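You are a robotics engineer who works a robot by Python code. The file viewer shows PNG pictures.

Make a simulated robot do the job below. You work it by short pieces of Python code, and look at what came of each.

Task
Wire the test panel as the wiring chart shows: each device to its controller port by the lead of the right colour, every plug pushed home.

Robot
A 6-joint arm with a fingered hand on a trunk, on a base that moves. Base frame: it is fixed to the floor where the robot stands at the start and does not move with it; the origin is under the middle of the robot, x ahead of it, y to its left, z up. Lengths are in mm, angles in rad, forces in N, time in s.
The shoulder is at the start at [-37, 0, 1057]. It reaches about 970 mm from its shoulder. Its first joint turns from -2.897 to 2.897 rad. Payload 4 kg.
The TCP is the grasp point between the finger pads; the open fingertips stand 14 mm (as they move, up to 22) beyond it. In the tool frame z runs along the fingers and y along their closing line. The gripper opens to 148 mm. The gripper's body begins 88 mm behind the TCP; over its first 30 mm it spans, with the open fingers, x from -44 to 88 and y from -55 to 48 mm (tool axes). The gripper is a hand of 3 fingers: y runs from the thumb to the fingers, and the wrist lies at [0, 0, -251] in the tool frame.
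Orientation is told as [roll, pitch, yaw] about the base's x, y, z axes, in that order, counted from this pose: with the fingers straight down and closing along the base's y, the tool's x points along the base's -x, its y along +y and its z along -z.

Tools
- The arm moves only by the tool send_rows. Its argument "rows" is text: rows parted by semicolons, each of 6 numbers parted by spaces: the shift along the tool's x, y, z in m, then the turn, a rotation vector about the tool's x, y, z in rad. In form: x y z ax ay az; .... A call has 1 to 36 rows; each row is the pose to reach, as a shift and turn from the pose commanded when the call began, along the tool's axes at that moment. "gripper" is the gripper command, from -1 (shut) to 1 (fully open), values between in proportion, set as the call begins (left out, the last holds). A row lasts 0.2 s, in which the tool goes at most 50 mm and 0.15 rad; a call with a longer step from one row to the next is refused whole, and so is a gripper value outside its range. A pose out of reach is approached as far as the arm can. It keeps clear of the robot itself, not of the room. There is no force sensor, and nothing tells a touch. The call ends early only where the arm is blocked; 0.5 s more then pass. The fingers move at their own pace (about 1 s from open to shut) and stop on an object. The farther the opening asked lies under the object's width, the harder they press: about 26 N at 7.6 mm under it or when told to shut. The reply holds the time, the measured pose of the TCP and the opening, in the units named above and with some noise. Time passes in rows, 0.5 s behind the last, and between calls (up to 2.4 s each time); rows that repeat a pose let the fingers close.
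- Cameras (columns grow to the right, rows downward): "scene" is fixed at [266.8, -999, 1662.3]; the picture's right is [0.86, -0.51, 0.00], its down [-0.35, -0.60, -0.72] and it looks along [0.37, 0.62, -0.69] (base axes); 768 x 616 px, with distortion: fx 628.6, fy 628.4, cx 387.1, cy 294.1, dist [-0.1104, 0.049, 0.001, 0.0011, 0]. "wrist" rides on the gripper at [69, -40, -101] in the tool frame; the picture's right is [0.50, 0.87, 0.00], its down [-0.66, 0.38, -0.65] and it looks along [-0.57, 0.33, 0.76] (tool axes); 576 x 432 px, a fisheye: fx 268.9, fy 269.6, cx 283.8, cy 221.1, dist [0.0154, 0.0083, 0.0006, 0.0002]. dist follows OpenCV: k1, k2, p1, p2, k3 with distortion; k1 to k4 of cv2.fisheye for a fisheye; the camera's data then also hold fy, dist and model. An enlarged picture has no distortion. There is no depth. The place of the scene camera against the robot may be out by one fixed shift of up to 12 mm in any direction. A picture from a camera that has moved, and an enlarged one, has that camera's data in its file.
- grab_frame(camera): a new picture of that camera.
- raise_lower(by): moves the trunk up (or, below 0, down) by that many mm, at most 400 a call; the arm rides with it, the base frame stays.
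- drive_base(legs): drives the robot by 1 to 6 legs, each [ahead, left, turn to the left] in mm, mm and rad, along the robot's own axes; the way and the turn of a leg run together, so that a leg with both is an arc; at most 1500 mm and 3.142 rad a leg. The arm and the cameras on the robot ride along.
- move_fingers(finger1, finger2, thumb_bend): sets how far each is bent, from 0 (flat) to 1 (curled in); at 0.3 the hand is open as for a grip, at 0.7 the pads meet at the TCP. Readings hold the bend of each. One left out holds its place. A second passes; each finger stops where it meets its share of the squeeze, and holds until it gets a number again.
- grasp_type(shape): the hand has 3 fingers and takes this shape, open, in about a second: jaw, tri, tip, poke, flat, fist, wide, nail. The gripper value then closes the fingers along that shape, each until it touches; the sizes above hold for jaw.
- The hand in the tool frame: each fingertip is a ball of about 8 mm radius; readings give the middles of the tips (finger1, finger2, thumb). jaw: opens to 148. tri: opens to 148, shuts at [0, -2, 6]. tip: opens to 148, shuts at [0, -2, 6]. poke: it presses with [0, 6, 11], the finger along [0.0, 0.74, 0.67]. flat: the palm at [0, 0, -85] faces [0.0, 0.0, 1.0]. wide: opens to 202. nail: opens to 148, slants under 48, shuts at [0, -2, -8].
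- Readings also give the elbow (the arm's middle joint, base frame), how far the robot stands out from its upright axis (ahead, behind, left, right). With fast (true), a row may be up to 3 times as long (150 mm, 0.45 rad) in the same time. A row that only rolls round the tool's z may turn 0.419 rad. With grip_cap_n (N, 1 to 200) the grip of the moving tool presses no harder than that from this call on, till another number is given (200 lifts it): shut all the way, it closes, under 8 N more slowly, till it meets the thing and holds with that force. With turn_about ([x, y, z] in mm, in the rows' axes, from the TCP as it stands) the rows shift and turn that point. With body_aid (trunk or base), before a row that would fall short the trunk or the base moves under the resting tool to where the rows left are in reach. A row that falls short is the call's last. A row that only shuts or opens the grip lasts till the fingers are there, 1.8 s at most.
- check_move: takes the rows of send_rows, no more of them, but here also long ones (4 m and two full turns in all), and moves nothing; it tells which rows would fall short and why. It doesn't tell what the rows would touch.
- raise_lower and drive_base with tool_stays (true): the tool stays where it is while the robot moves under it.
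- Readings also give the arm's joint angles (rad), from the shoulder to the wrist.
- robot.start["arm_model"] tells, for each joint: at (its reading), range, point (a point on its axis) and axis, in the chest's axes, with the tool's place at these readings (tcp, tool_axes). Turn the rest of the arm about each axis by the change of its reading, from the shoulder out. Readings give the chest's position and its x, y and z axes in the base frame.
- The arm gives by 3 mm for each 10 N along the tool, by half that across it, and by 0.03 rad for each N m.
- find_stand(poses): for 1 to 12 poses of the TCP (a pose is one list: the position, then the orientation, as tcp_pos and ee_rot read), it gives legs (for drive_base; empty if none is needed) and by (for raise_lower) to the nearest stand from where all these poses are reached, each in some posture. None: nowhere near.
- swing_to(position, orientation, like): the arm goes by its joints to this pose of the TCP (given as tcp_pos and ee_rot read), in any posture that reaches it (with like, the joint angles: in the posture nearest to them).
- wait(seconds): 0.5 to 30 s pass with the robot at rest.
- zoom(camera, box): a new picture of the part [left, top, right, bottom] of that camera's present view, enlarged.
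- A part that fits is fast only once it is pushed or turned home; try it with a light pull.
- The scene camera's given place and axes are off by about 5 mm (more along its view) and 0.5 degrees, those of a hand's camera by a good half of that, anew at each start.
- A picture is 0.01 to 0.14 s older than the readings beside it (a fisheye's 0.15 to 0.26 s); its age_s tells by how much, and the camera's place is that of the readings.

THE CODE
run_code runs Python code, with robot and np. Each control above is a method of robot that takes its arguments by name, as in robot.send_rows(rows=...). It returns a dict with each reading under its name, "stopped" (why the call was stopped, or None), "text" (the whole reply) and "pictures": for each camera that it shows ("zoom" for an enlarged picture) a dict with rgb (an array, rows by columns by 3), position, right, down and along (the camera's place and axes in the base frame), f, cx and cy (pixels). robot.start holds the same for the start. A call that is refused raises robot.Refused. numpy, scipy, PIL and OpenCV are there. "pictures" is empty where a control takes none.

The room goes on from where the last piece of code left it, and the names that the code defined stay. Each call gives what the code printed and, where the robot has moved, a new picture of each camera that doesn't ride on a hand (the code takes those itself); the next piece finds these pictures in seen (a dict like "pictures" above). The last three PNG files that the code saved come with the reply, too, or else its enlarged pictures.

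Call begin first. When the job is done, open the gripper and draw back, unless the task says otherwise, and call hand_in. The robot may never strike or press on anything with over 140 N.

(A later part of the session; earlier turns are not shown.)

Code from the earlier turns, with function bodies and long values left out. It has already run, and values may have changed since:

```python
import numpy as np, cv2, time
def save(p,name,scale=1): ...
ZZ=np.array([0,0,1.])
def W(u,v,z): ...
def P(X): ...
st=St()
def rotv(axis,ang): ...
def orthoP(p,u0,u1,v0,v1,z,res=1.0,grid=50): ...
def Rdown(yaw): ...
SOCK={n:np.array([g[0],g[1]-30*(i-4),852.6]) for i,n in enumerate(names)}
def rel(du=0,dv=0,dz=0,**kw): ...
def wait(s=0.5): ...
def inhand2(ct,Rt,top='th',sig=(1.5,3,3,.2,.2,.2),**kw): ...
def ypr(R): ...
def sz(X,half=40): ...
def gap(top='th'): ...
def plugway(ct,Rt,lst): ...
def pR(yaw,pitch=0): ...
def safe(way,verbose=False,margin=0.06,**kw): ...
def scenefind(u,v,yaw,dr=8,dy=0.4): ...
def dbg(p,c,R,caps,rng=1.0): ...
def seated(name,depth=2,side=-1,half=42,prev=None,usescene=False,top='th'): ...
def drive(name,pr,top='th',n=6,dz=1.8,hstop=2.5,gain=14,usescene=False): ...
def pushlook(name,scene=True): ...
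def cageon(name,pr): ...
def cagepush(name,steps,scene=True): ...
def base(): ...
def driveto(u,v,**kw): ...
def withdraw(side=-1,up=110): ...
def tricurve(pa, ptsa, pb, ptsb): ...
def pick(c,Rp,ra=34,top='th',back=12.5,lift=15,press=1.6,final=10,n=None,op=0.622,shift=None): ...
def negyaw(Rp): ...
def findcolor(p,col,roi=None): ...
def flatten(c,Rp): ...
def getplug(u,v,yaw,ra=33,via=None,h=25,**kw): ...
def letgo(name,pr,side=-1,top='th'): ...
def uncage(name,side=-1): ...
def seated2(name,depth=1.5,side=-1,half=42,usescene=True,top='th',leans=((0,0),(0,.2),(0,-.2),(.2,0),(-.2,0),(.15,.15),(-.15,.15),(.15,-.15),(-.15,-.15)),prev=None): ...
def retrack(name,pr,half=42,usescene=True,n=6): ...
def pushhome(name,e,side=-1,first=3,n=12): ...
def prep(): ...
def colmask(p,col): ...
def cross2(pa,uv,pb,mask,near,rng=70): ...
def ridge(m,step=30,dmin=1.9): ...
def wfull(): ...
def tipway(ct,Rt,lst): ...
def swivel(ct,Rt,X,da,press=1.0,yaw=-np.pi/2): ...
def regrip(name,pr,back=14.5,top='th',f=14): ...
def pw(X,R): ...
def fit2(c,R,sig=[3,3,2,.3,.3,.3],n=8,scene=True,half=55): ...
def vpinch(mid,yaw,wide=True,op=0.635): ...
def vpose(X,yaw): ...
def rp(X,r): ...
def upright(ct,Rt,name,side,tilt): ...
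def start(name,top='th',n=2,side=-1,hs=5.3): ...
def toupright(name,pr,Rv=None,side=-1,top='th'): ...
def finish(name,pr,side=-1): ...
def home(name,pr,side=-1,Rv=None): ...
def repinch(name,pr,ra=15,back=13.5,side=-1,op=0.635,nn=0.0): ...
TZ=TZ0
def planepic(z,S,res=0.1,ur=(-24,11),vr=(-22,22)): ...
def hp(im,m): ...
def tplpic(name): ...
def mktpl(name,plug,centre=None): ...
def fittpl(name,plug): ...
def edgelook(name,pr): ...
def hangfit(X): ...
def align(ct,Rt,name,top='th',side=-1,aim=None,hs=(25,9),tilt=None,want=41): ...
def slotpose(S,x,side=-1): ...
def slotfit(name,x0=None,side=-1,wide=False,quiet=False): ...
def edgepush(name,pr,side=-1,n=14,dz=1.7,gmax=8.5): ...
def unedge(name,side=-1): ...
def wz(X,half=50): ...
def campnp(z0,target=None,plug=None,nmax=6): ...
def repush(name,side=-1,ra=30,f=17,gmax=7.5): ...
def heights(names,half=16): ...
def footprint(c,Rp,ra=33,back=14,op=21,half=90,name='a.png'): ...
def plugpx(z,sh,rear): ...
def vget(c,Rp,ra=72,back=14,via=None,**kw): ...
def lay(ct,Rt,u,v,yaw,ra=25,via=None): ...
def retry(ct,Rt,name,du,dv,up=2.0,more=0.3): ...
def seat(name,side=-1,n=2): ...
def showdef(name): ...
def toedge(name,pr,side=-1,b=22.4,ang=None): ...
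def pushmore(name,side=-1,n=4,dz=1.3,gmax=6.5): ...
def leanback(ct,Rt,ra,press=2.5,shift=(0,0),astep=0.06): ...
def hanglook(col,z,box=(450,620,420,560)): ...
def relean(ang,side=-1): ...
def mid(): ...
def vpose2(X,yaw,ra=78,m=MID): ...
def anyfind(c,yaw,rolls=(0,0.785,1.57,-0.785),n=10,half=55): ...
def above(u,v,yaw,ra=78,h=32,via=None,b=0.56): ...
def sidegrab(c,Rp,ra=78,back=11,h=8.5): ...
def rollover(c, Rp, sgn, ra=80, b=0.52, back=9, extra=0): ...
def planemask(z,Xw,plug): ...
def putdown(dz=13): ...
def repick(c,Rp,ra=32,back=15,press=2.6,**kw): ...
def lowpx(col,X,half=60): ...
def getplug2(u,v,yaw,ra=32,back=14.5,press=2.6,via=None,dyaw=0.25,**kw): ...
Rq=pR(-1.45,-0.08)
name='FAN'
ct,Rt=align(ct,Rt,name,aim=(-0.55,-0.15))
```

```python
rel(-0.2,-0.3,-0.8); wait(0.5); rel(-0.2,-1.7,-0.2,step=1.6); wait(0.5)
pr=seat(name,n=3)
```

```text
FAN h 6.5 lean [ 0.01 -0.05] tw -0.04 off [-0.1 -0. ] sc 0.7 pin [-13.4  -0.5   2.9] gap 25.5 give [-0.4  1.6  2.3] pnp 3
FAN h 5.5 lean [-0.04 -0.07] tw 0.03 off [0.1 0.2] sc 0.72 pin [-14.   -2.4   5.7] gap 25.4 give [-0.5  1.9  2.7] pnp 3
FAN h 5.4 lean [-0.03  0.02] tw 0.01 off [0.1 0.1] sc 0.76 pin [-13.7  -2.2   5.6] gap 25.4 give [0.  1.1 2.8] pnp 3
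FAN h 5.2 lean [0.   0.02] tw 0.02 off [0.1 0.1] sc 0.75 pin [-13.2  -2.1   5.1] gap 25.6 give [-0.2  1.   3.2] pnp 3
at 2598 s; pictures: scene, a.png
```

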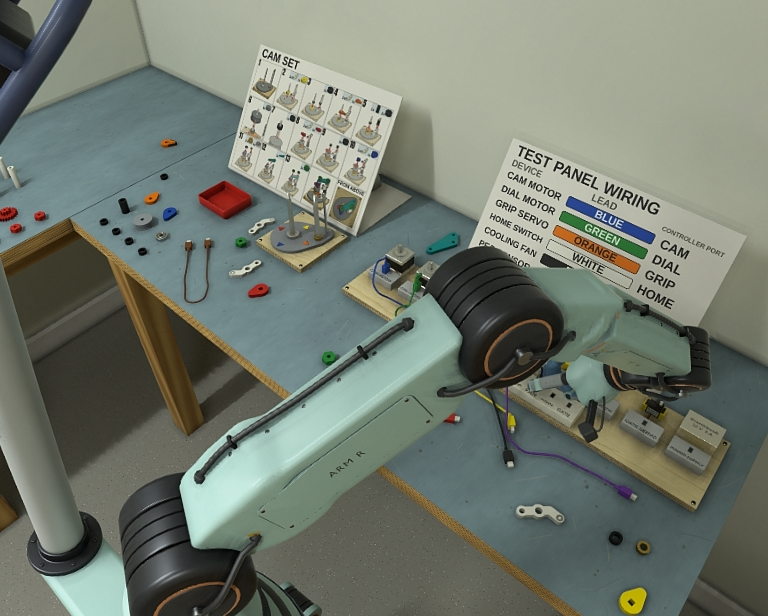

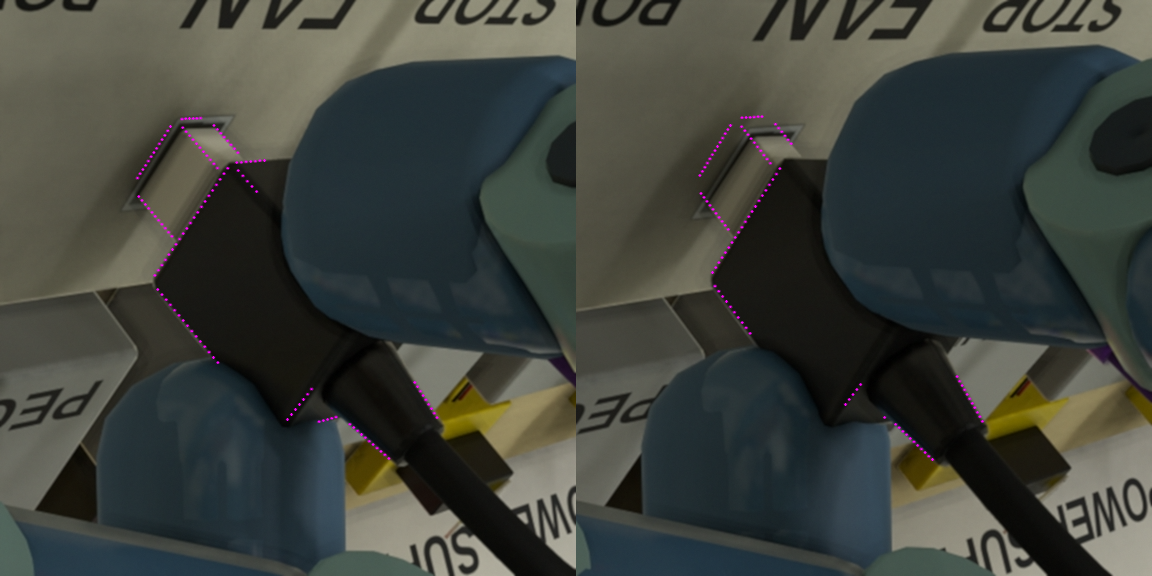

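```python
pr=toedge(name,pr,ang=38)
if abs(st.pin[2])<3.6 and st.pin[0]<-20 and st.h<7: pr=edgepush(name,pr)
```

```text
FAN h 5.7 lean [-0.16  0.02] tw 0.0 off [ 0.3 -0. ] sc 0.74 pin [-24.1  -5.1  -4.6] gap 30.3 give [-0.2  1.5  1.7] pnp 3
   want [ 5.  -1.7 -1. ]
FAN h 5.8 lean [-0.04  0.1 ] tw -0.07 off [ 0.2 -0.2] sc 0.75 pin [-23.2  -0.7  -1.5] gap 20.2 give [-0.5  1.5  2.3] pnp 3
FAN h 5.9 lean [0.   0.05] tw -0.09 off [ 0.3 -0. ] sc 0.75 pin [-23.1  -0.6  -1.8] gap 20.2 give [-0.5  0.9  2.2] pnp 3
FAN h 5.7 lean [-0.01 -0.  ] tw -0.09 off [ 0.3 -0. ] sc 0.75 pin [-23.5  -0.8  -1.5] gap 20.2 give [-0.4  0.9  2.3] pnp 3
FAN h 6.0 lean [-0.    0.06] tw -0.08 off [ 0.4 -0. ] sc 0.73 pin [-23.6  -0.9  -2.1] gap 18.9 give [-0.3  0.8  2.7] pnp 3
FAN h 5.8 lean [0.02 0.02] tw -0.05 off [0.3 0. ] sc 0.76 pin [-23.3  -1.3  -2.1] gap 17.7 give [-0.7  0.9  3.7] pnp 3
FAN h 4.7 lean [-0.01 -0.01] tw -0.06 off [0.2 0.1] sc 0.76 pin [-23.   -0.9  -1.7] gap 16.8 give [-0.3  0.9  3.9] pnp 3
FAN h 4.2 lean [0.01 0.01] tw -0.05 off [0.1 0. ] sc 0.78 pin [-22.5  -0.5  -1.7] gap 16.8 give [-0.3  0.6  4.7] pnp 3
FAN h 3.2 lean [-0.06 -0.07] tw -0.08 off [0.1 0. ] sc 0.75 pin [-23.1  -1.8  -0.7] gap 18.1 give [0.3 0.7 5.4] pnp 3
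FAN h 1.6 lean [-0.   -0.01] tw -0.05 off [0.2 0.1] sc 0.76 pin [-22.8  -1.2  -1.6] gap 18.1 give [0.3 1.  5.2] pnp 3
FAN h -0.7 lean [-0.06 -0.05] tw -0.07 off [ 0.  -0.1] sc 0.76 pin [-23.2  -2.1  -0.5] gap 18.1 give [0.6 0.9 5.1] pnp 3
FAN h -0.8 lean [-0.06 -0.1 ] tw -0.06 off [-0.1  0. ] sc 0.76 pin [-23.1  -1.8  -0.6] gap 19.2 give [0.2 1.3 6. ] pnp 3
at 2632 s; pictures: scene, b.png, a.png
```

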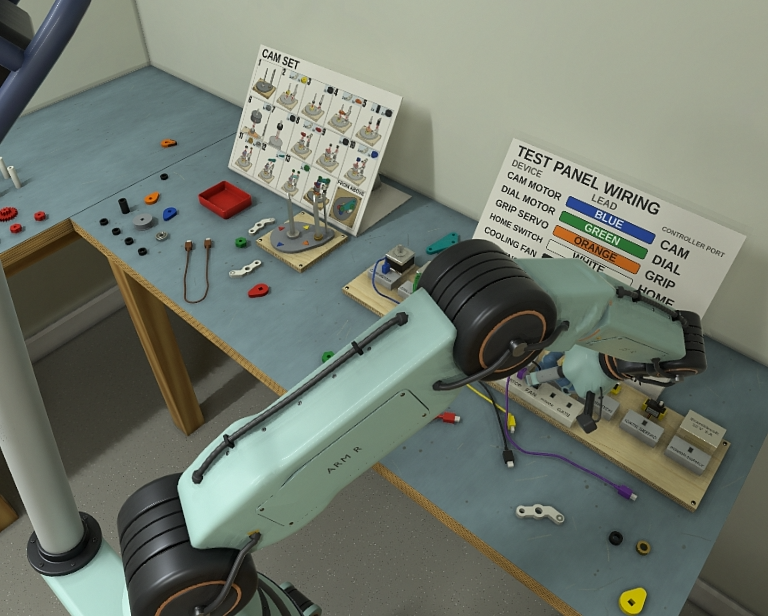

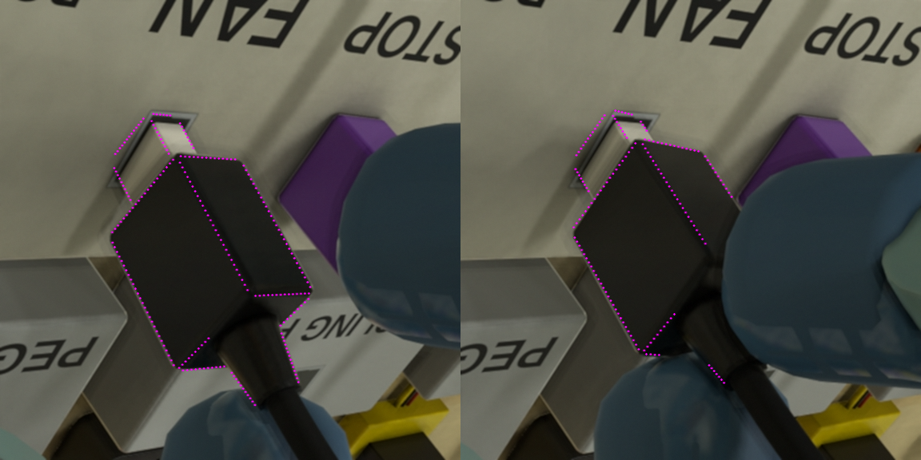

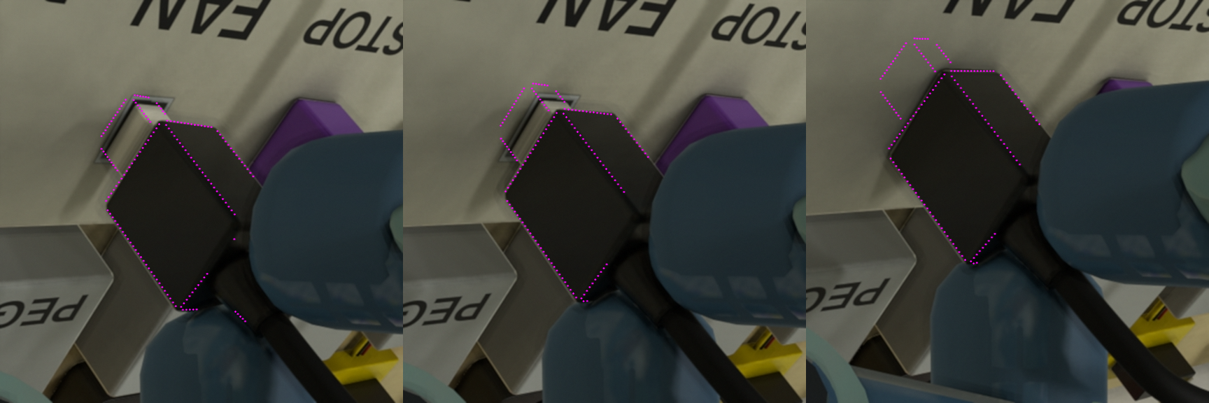

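```python
pr=unedge(name); st.tpl=None; withdraw(); print(P(st.cmd[0]).round(0))
safe([(W(560,-770,1030),Rdown(0))],free=True); wait(0.5); w=wfull(); save(orthoP(w,420,680,-900,-620,895,0.35,20),'c.png')
safe([(W(520,-640,1090),Rdown(0))],free=True); driveto(46,-660)
heights(['FAN'])
z=sz(W(520,-780,860),110); save(z['rgb'],'a.png')
c1,R1=scenefind(445,-856,-2.25); footprint(c1,R1,33,14.5,half=100,name='b.png');
```

```text
last give 8.2
FAN h -0.7 lean [-0.02 -0.04] tw -0.06 off [-0.1  0.1] sc 0.69 pin [-31.8  -0.7  -4.4] gap 46.9 give [0.2 1.3 1.4] pnp 3
[ 558. -859.  988.]
base [  45.09 -654.99   -0.01] tcp [ 521. -584. 1091.] [538.0, 307.0, 356.0, 260.0]
FAN [ 0.07 -0.21 -0.82] {'n': 75, 'good': 0.83}
scene plug [ 441.9 -853.8  825.8] [-2.32   0.016 -0.016] {'n': 162, 'good': 0.76}
at 2646 s; pictures: scene, c.png, a.png, b.png
```

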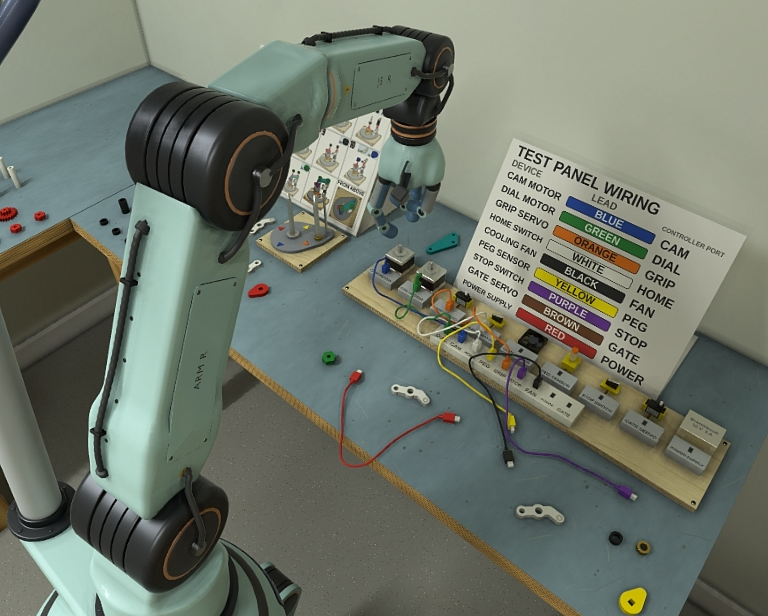

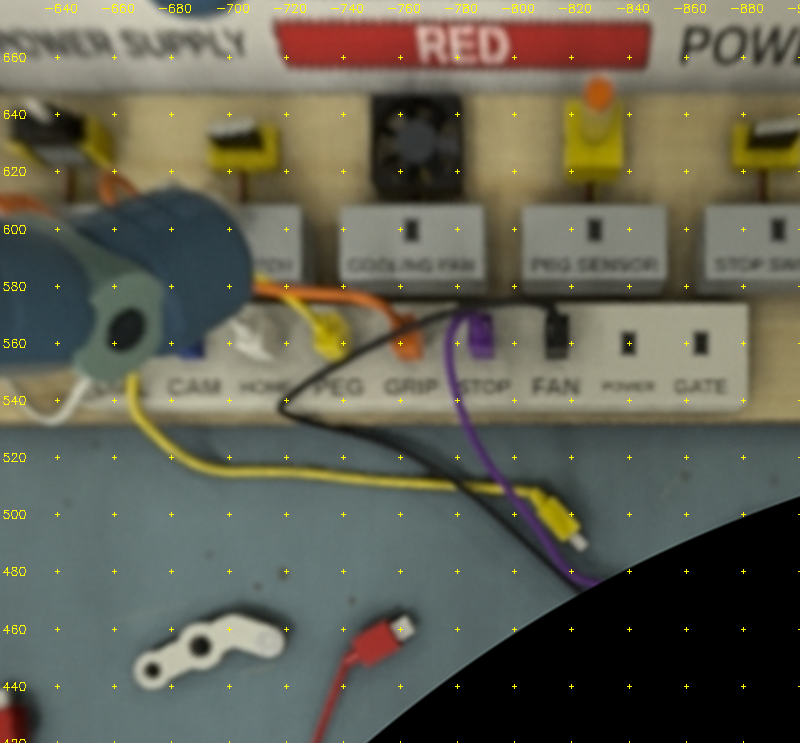

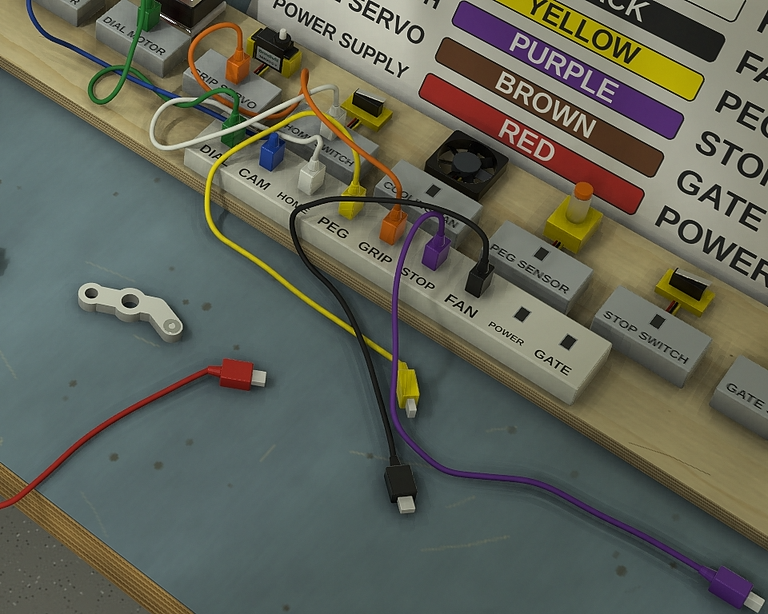

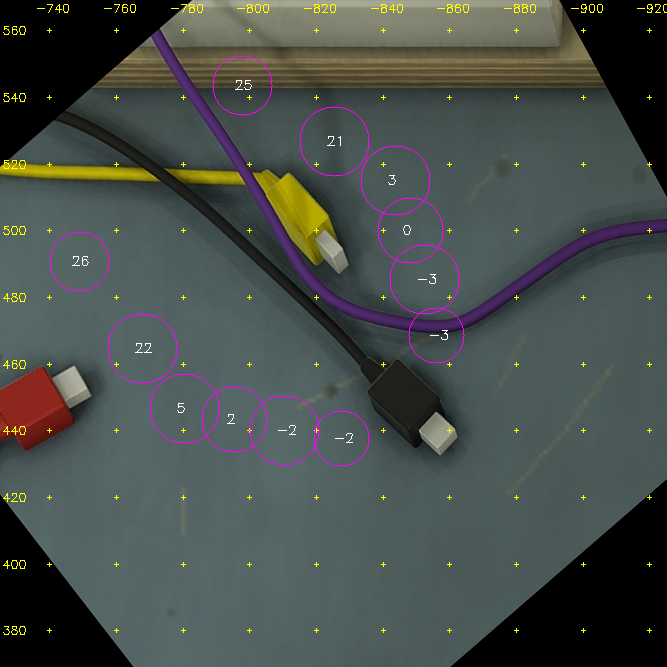

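```python
src='''
def slideto(c,Rp,u,v,yaw,op=0.632,ra=74,h=4,via=None):
    above(*P(c)[:2],negyaw(Rp),ra=ra,h=27,via=via)
    c2,R2=anyfind(c,negyaw(Rp),rolls=(0,)); i0=st.im
    if st.info['good']<0.7 or abs(ypr(R2)[2])>0.4: save(st.im,'a.png'); raise RuntimeError('check the plug')
    ct,Rt=pick(*flatten(c2,R2),ra,back=12,press=2.2,lift=h,op=op)
    p,R=st.cmd; c0=p+R@ct; Rh=rotv(ZZ,yaw-negyaw(R2))@R
    safe([(W(u,v,c0[2])-Rh@ct,Rh)],step=6,astep=0.04); wait(0.5); print(gap()); putdown(h-1)
    c3,R3=anyfind(W(u,v,TZ+5),yaw,rolls=(0,1.57)); save(np.hstack([i0,st.im]),'b.png',0.6); return c3,R3
'''
open('lib26.py','a').write(src); exec(src)
cA,RA=slideto(c1,R1,388,-862,-2.0,via=[(W(470,-780,1020),Rdown(-0.6))])
```

```text
plug [ 441.7 -853.5  826.3] [-2.301  0.027  0.078] {'n': 167, 'good': 0.9} low 1.6 e [-0.6 -0.  -0.3]
ez [-0.  -0.2 -0.8] at table 1.9 6 28.9; 8 25.8; 26.5
sh [-1.15 -4.32  9.78] ang 70.9 ax_x 0.041 n_x -0.196 {'n': 109, 'good': 0.89} tips in plug frame [[-10.7, -11.7, 0.2], [-12.5, 14.7, 2.3]]
26.51527861441399
plug [ 389.  -862.5  829.1] [-1.891  0.184  1.995] {'n': 186, 'good': 0.29} low -1.4 e [-0.9  0.  -0.2]
at 2673 s; pictures: scene, b.png
```

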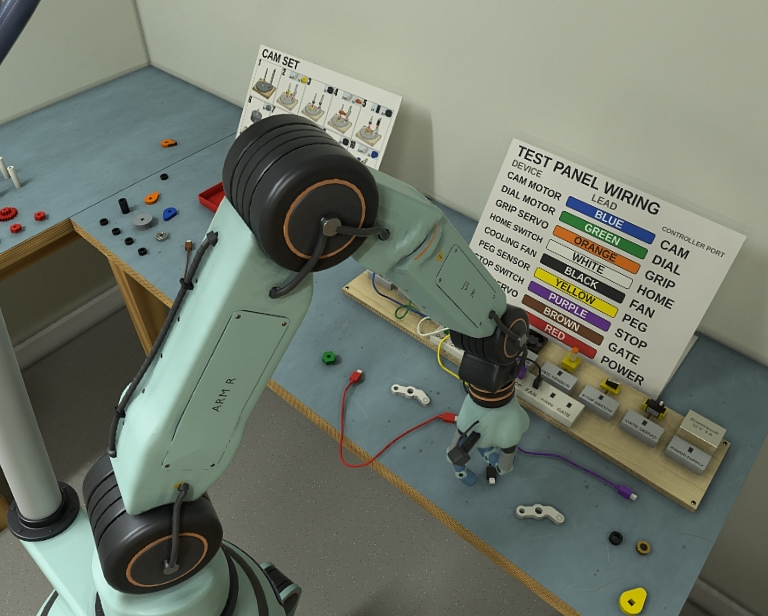

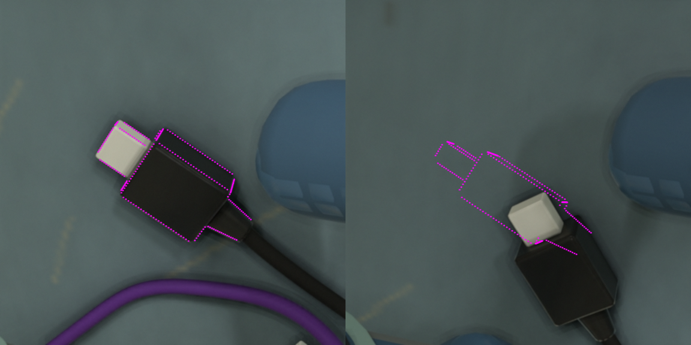

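```python
zs=sz(W(405,-850,TZ+5),30); save(zs['rgb'],'a.png')
cA,RA=anyfind(W(400,-853,TZ+6),-2.4,rolls=(0,),n=20); save(st.im,'b.png',0.7)
```

```text
plug [ 401.1 -847.4  825.8] [-2.453  0.014  0.003] {'n': 161, 'good': 0.96} low 1.1 e [-0.9  0.  -0.2]
at 2673 s; pictures: a.png, b.png
```

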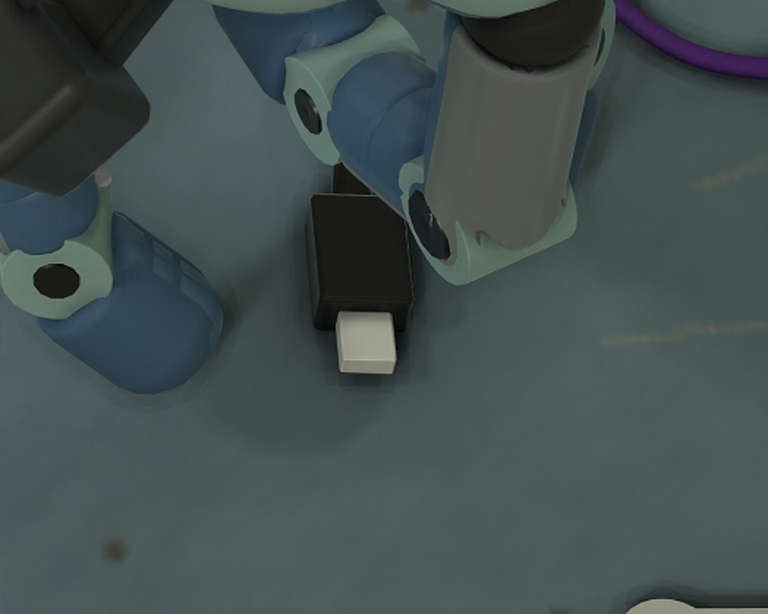

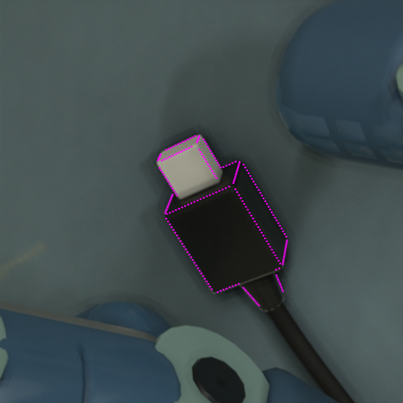

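```python
rel(0,0,45,step=15)
ct,Rt=getplug2(401.1,-847.4,-2.45,ra=34,back=15)
```

```text
plug [ 400.5 -846.8  826.7] [-2.48  -0.042 -0.026] {'n': 161, 'good': 0.97} low 0.1 e [-1.3  0.4  1.3]
ez [-0.1  0.2  0.9] at table 1.5 6 28.0; 26.3
sh [-4.07  1.29 19.42] ang 34.8 ax_x 0.015 n_x -0.041 {'n': 110, 'good': 0.97} tips in plug frame [[-13.8, -13.0, 2.2], [-14.0, 13.3, 4.2]]
[[8.6, 7.0, 6.4], [-17.7, 6.2, 6.0], [-0.2, 29.3, -38.6]]
at 2690 s; pictures: scene, a.png
```

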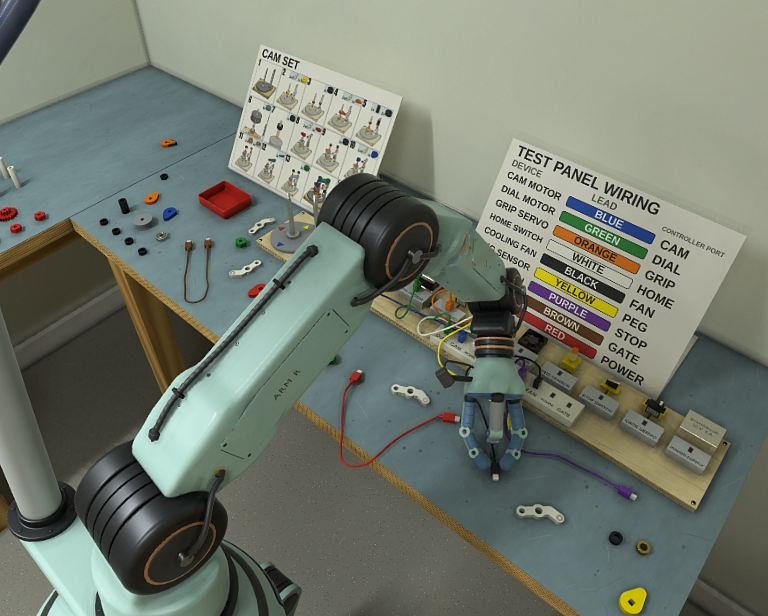

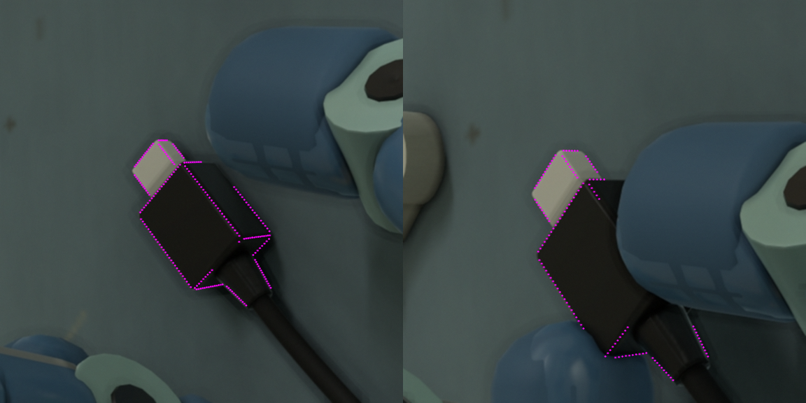

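```python
name='dFAN'; S=W(*SOCK[name])
safe(plugway(ct,Rt,[(W(415,-835,920),pR(-2.3,0)),(W(465,-795,1030),pR(-1.5,0.15)),(W(520,-765,1045),pR(-0.9,0.65)),(W(570,-755,1005),pR(-0.85,1.15)),(W(608,-757,950),pR(-1.2,1.4))]),step=12,astep=0.06); wait(0.5); print(gap())
ct,Rt=inhand2(ct,Rt); i0=st.im
save(sz(W(570,-740,900),80)['rgb'],'a.png'); save(wfull()['rgb'],'b.png',1.5)
```

```text
26.31520473034553
sh [-3.7  -1.21 18.33] ang 44.5 ax_x 0.045 n_x -0.039 {'n': 121, 'good': 1.0} tips in plug frame [[-13.7, -13.0, 2.0], [-14.6, 13.2, 3.9]]
at 2702 s; pictures: scene, a.png, b.png
```

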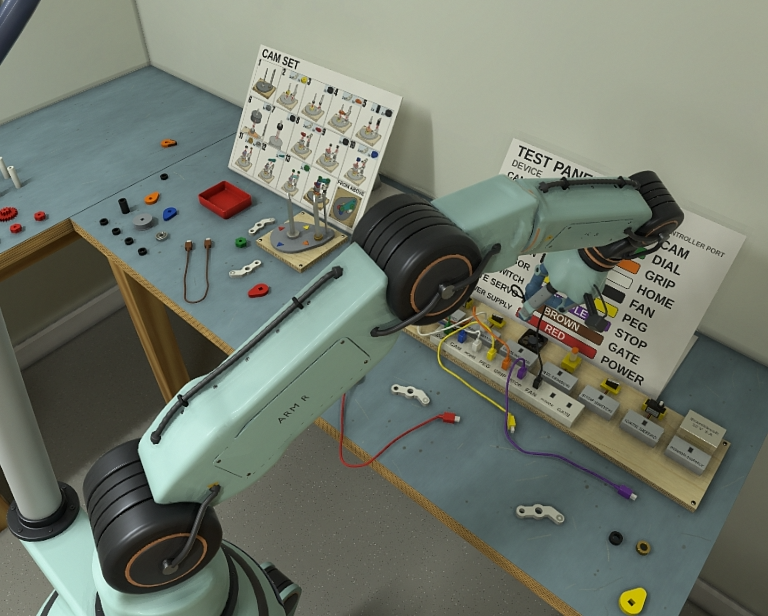

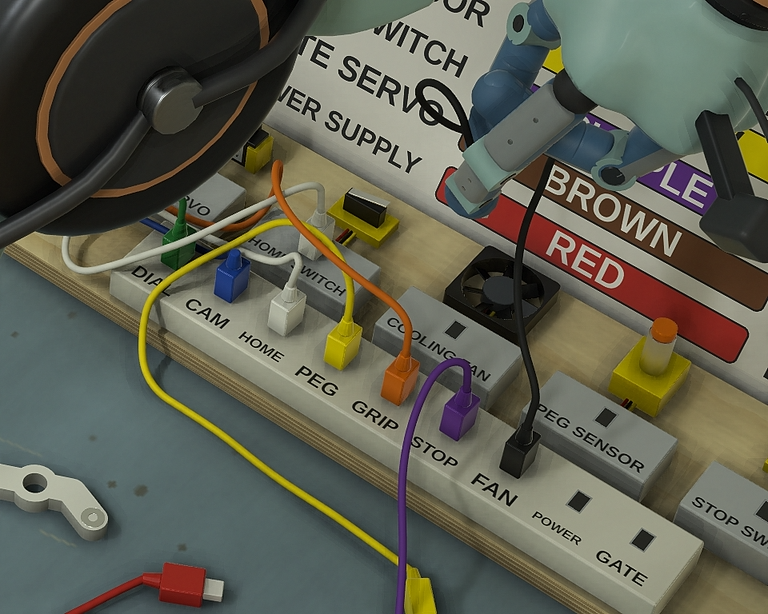

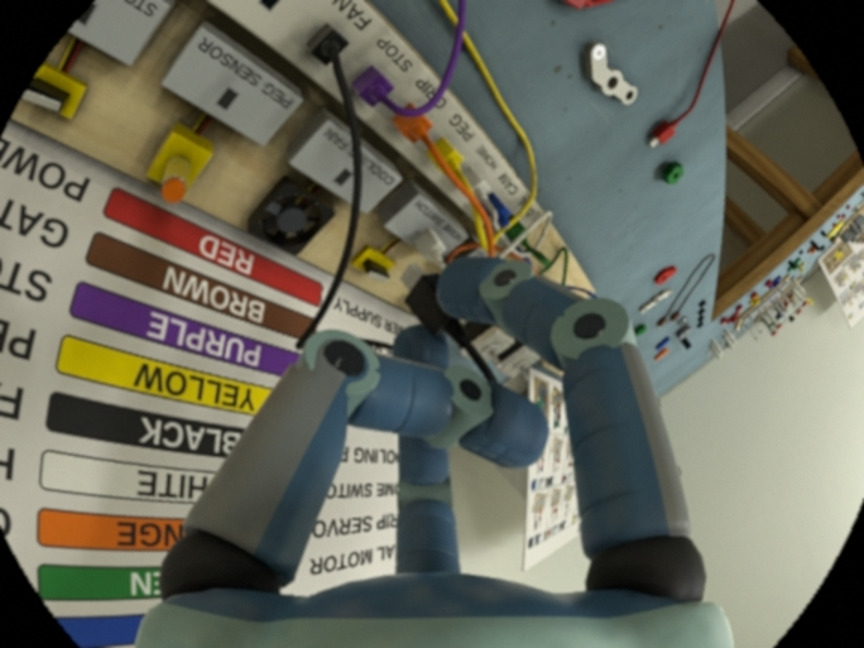

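```python
safe(plugway(ct,Rt,[(W(570,-755,1005),pR(-0.9,1.15)),(W(520,-765,1045),pR(-1.2,0.65)),(W(470,-770,1030),pR(-1.6,0.2))]),step=12,astep=0.06); wait(0.5); print(gap())
save(sz(W(520,-760,950),110)['rgb'],'a.png'); save(wfull()['rgb'],'b.png',1.3)
```

```text
26.31520473034553
at 2708 s; pictures: scene, a.png, b.png
```

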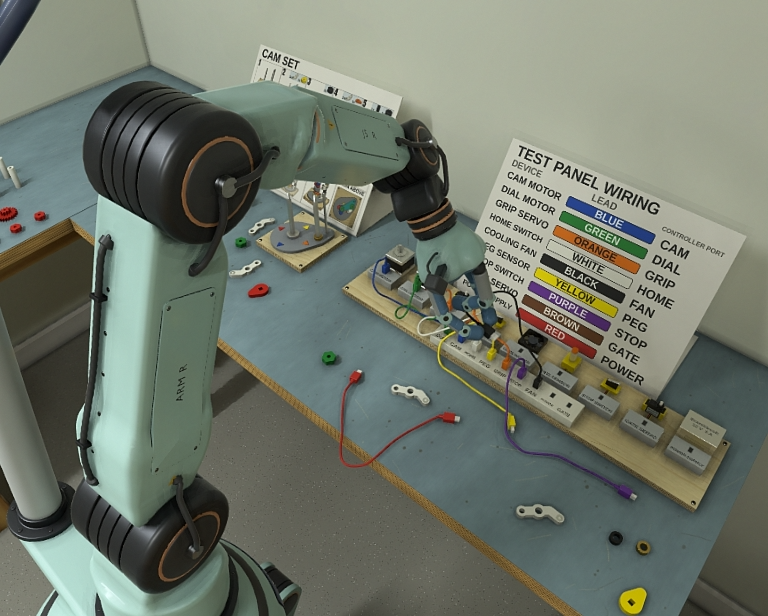

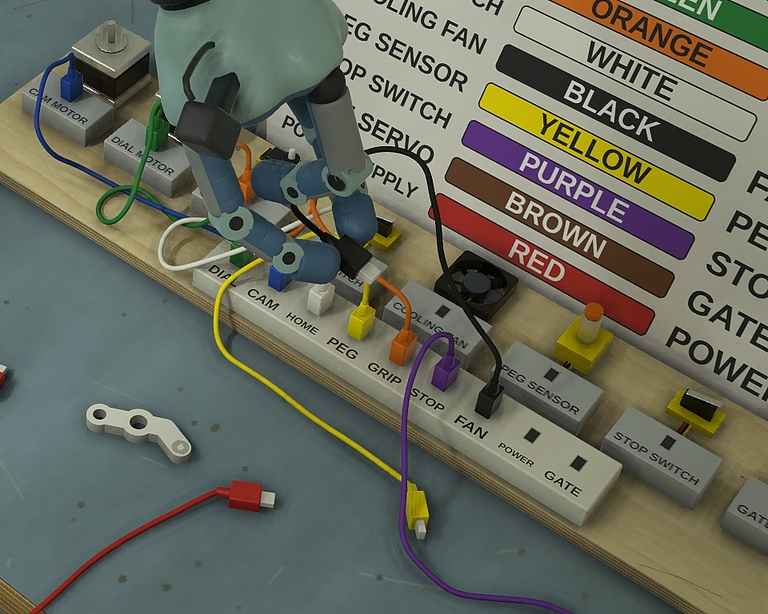

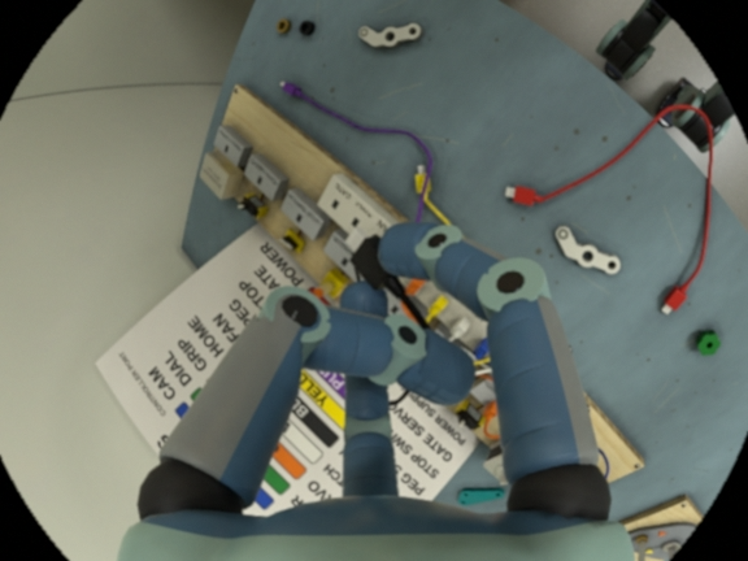

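```python
driveto(50,-820); print(gap())
safe(plugway(ct,Rt,[(W(500,-950,1010),pR(-1.57,0.7)),(W(570,-955,990),pR(-1.5,1.15)),(W(632,-945,975),pR(-1.45,1.3))]),step=11,astep=0.06); wait(0.5); print(gap())
save(sz(W(590,-860,930),100)['rgb'],'a.png'); save(wfull()['rgb'],'b.png',1.3)
```

```text
base [  51.01 -824.53    0.01] tcp [ 472. -921. 1045.] [476.0, 307.0, 356.0, 260.0]
26.31520473034553
26.31520473034553
at 2717 s; pictures: scene, a.png, b.png
```

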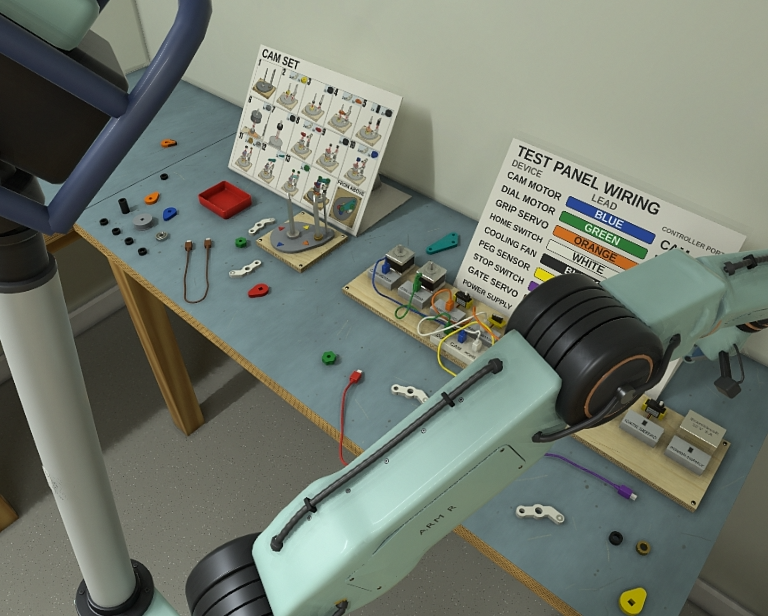

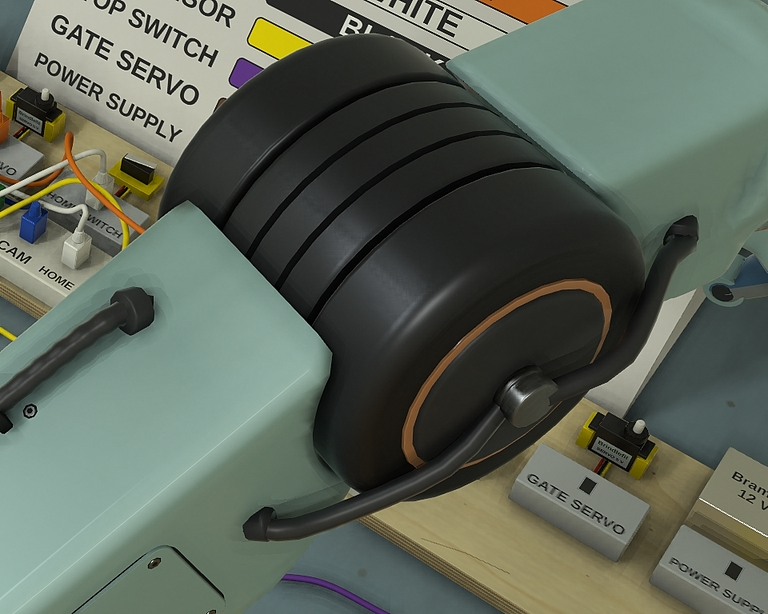

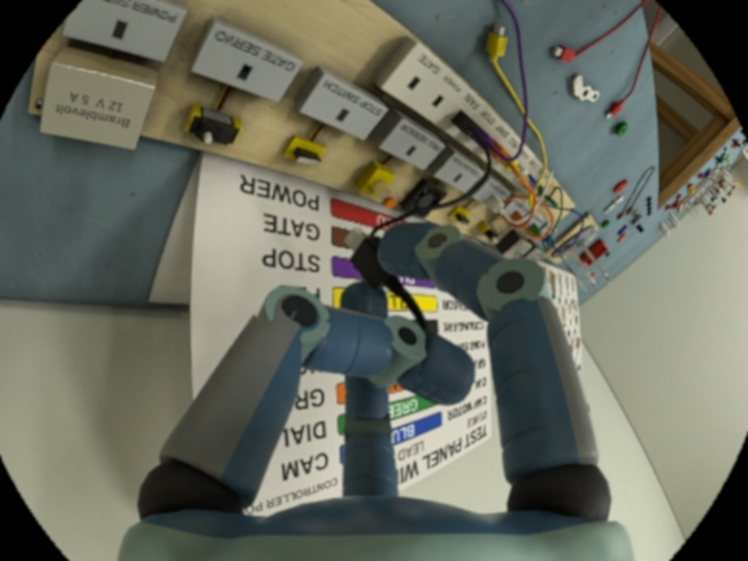

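```python
safe(plugway(ct,Rt,[(W(625,-900,1070),pR(-1.45,1.0)),(W(625,-850,1085),pR(-1.4,0.9))]),step=11,astep=0.06); wait(0.5)
driveto(50,-700,tool_stays=True); print(gap())
safe(plugway(ct,Rt,[(W(638,-770,1088),pR(-1.3,0.9)),(W(638,-690,1045),pR(-1.2,1.0))]),step=10,astep=0.06); wait(0.5); print(gap())
save(sz(W(600,-750,960),90)['rgb'],'a.png'); save(wfull()['rgb'],'b.png',1.3)
```

```text
base [  50.81 -701.29    0.  ] tcp [ 620. -851. 1103.] [620.0, 307.0, 356.0, 260.0]
26.31520473034553
26.31520473034553
at 2729 s; pictures: scene, a.png, b.png
```

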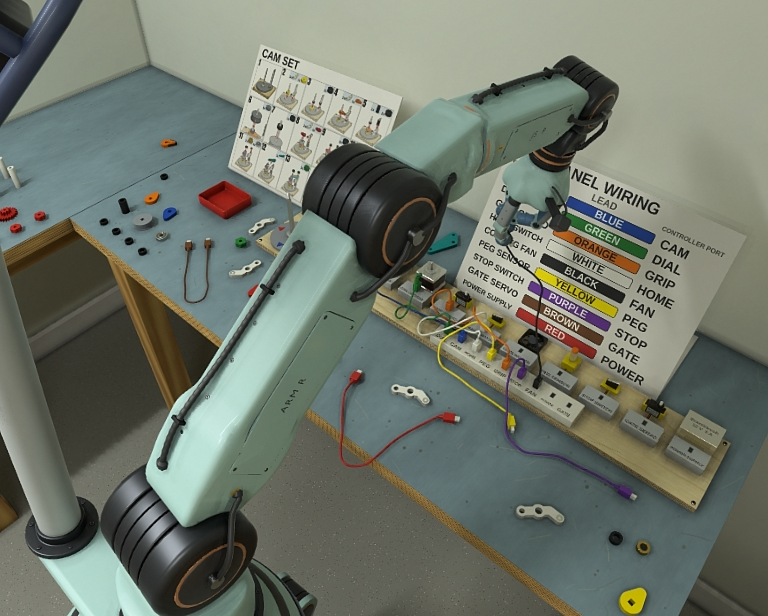

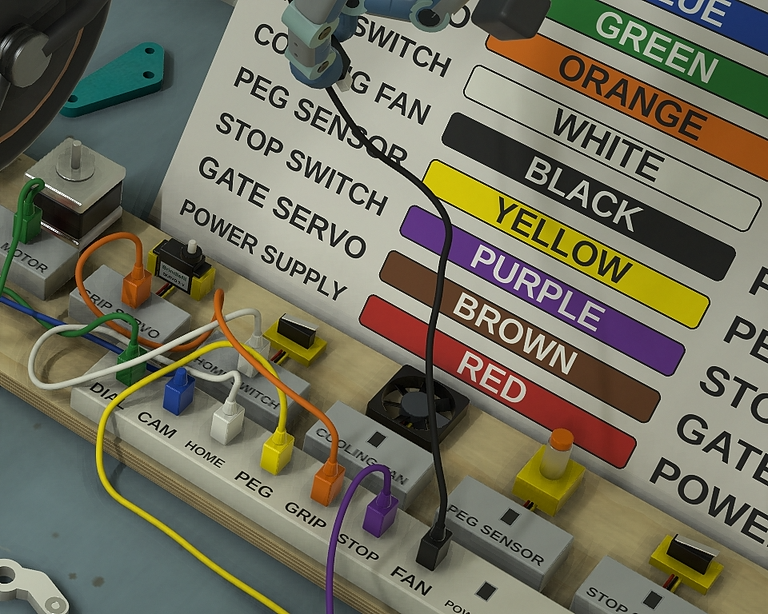

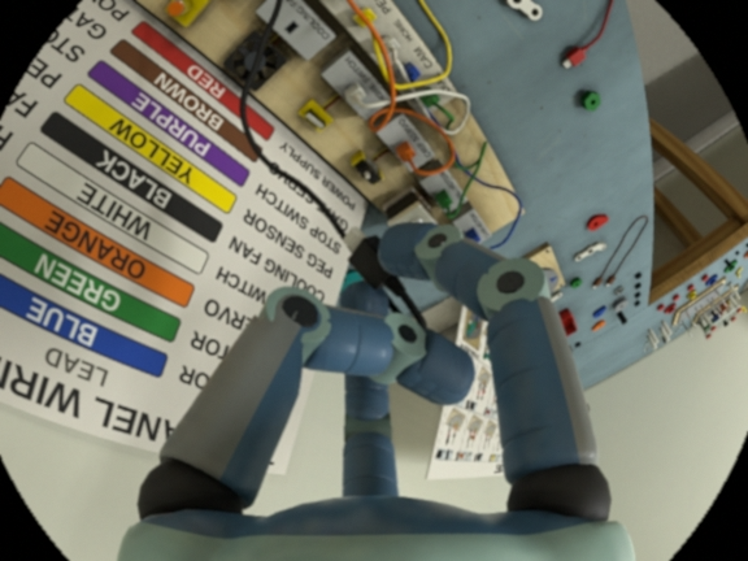

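```python
safe(plugway(ct,Rt,[(W(570,-640,1020),pR(-1.3,1.05)),(W(490,-640,965),pR(-1.3,1.15)),(W(470,-680,925),pR(-1.2,1.2))]),step=10,astep=0.06); wait(1.5); print(gap())
save(sz(W(530,-730,900),90)['rgb'],'a.png'); save(wfull()['rgb'],'b.png',1.3)
```

```text
26.31520473034553
at 2736 s; pictures: scene, a.png, b.png
```

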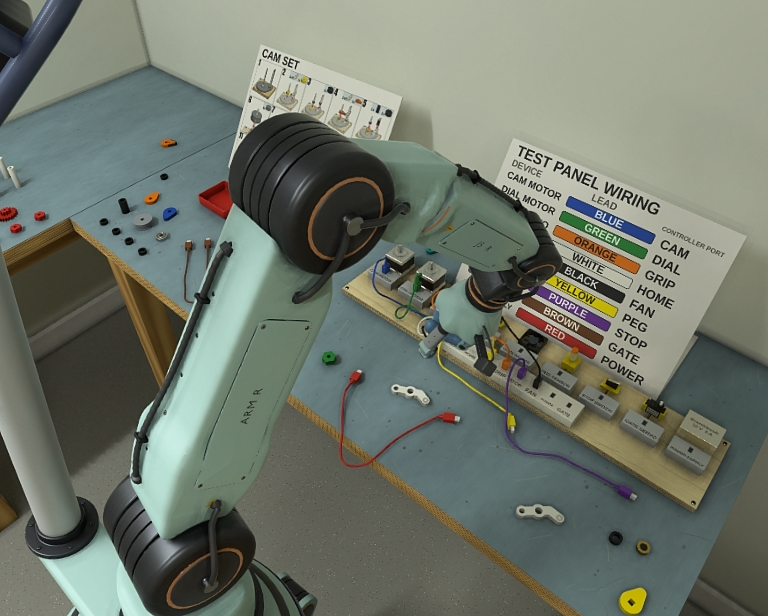

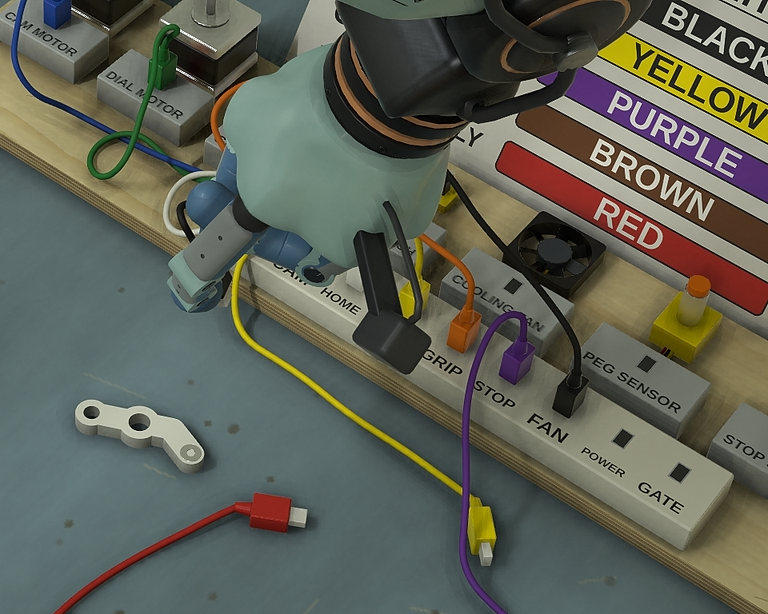

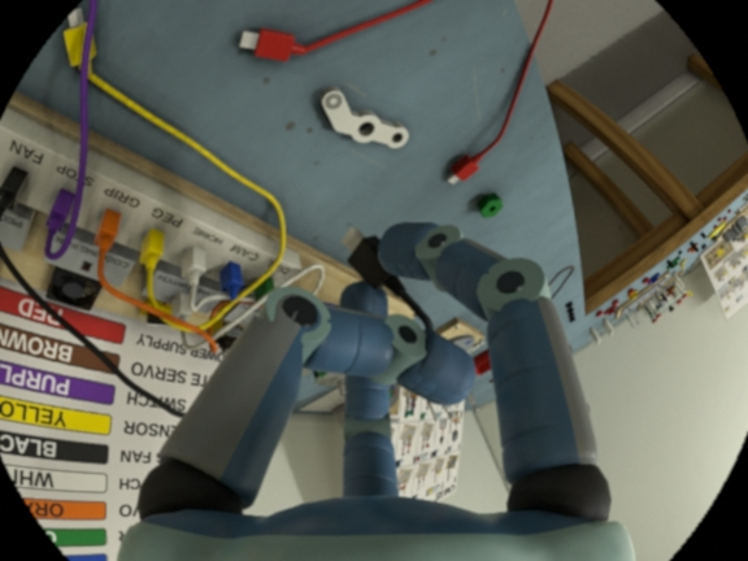

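```python
safe(plugway(ct,Rt,[(W(410,-730,915),pR(-1.7,1.0)),(W(352,-770,895),pR(-2.0,0.9))]),step=9,astep=0.05); wait(1); print(gap())
ct,Rt=inhand2(ct,Rt)
save(sz(W(480,-780,890),90)['rgb'],'a.png'); save(wfull()['rgb'],'b.png',1.3)
```

```text
26.31520473034553
sh [-3.9  -2.31 18.02] ang 48.3 ax_x 0.035 n_x -0.011 {'n': 123, 'good': 1.0} tips in plug frame [[-14.2, -13.0, 2.3], [-14.8, 13.3, 3.4]]
at 2741 s; pictures: scene, a.png, b.png
```

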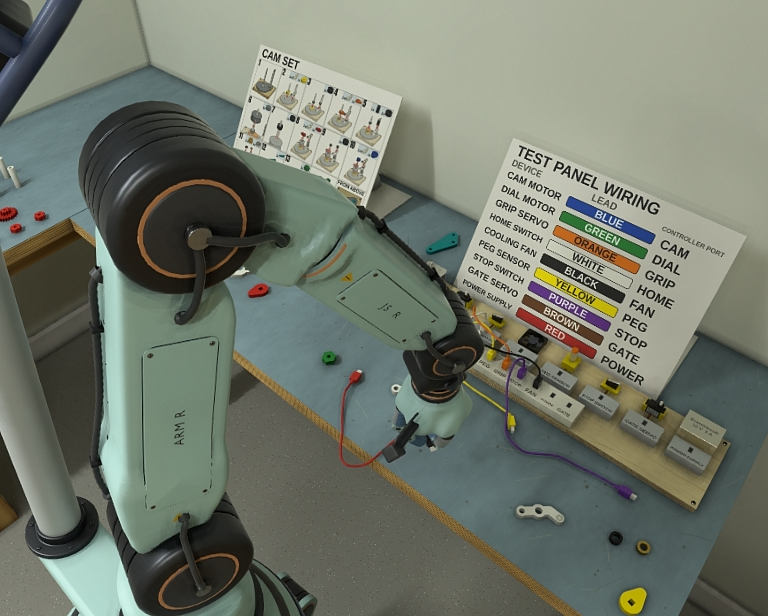

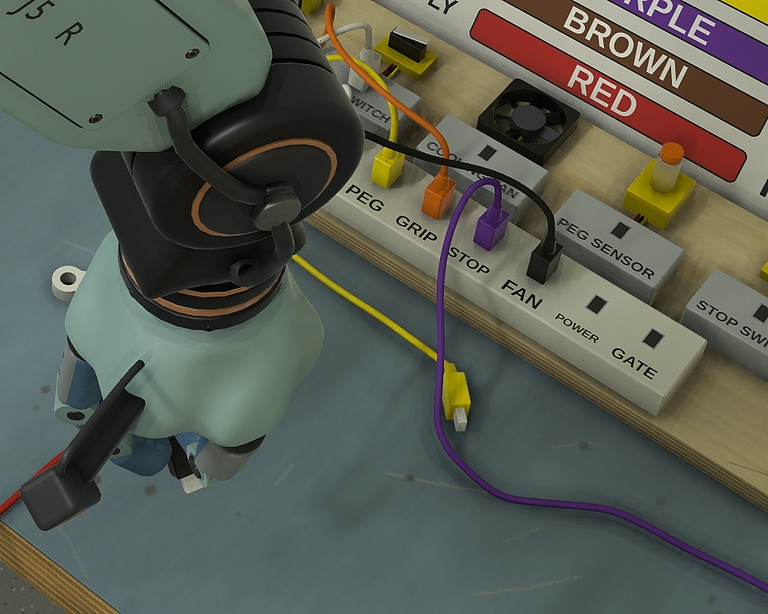

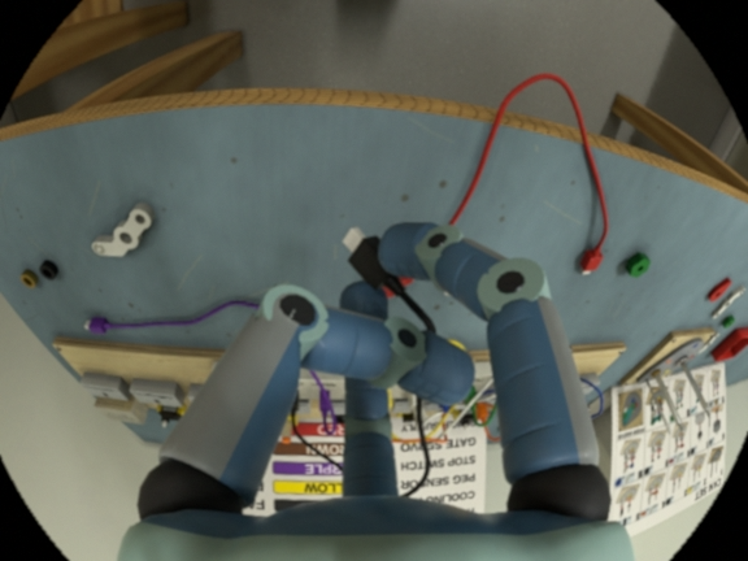

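```python
safe(plugway(ct,Rt,[(W(345,-860,895),pR(-2.2,0.8))]),step=8,astep=0.05); wait(0.5)
driveto(5,-700); print(gap()); ct,Rt=inhand2(ct,Rt)
save(sz(W(460,-800,890),110)['rgb'],'a.png'); save(wfull()['rgb'],'b.png',1.3)
```

```text
base [   0.59 -694.25   -0.01] tcp [ 295. -855.  914.] [348.0, 307.0, 356.0, 260.0]
26.31520473034553
sh [-3.93 -1.81 18.44] ang 46.3 ax_x 0.04 n_x -0.005 {'n': 123, 'good': 0.98} tips in plug frame [[-14.2, -13.1, 2.6], [-14.9, 13.2, 3.5]]
at 2747 s; pictures: scene, a.png, b.png
```

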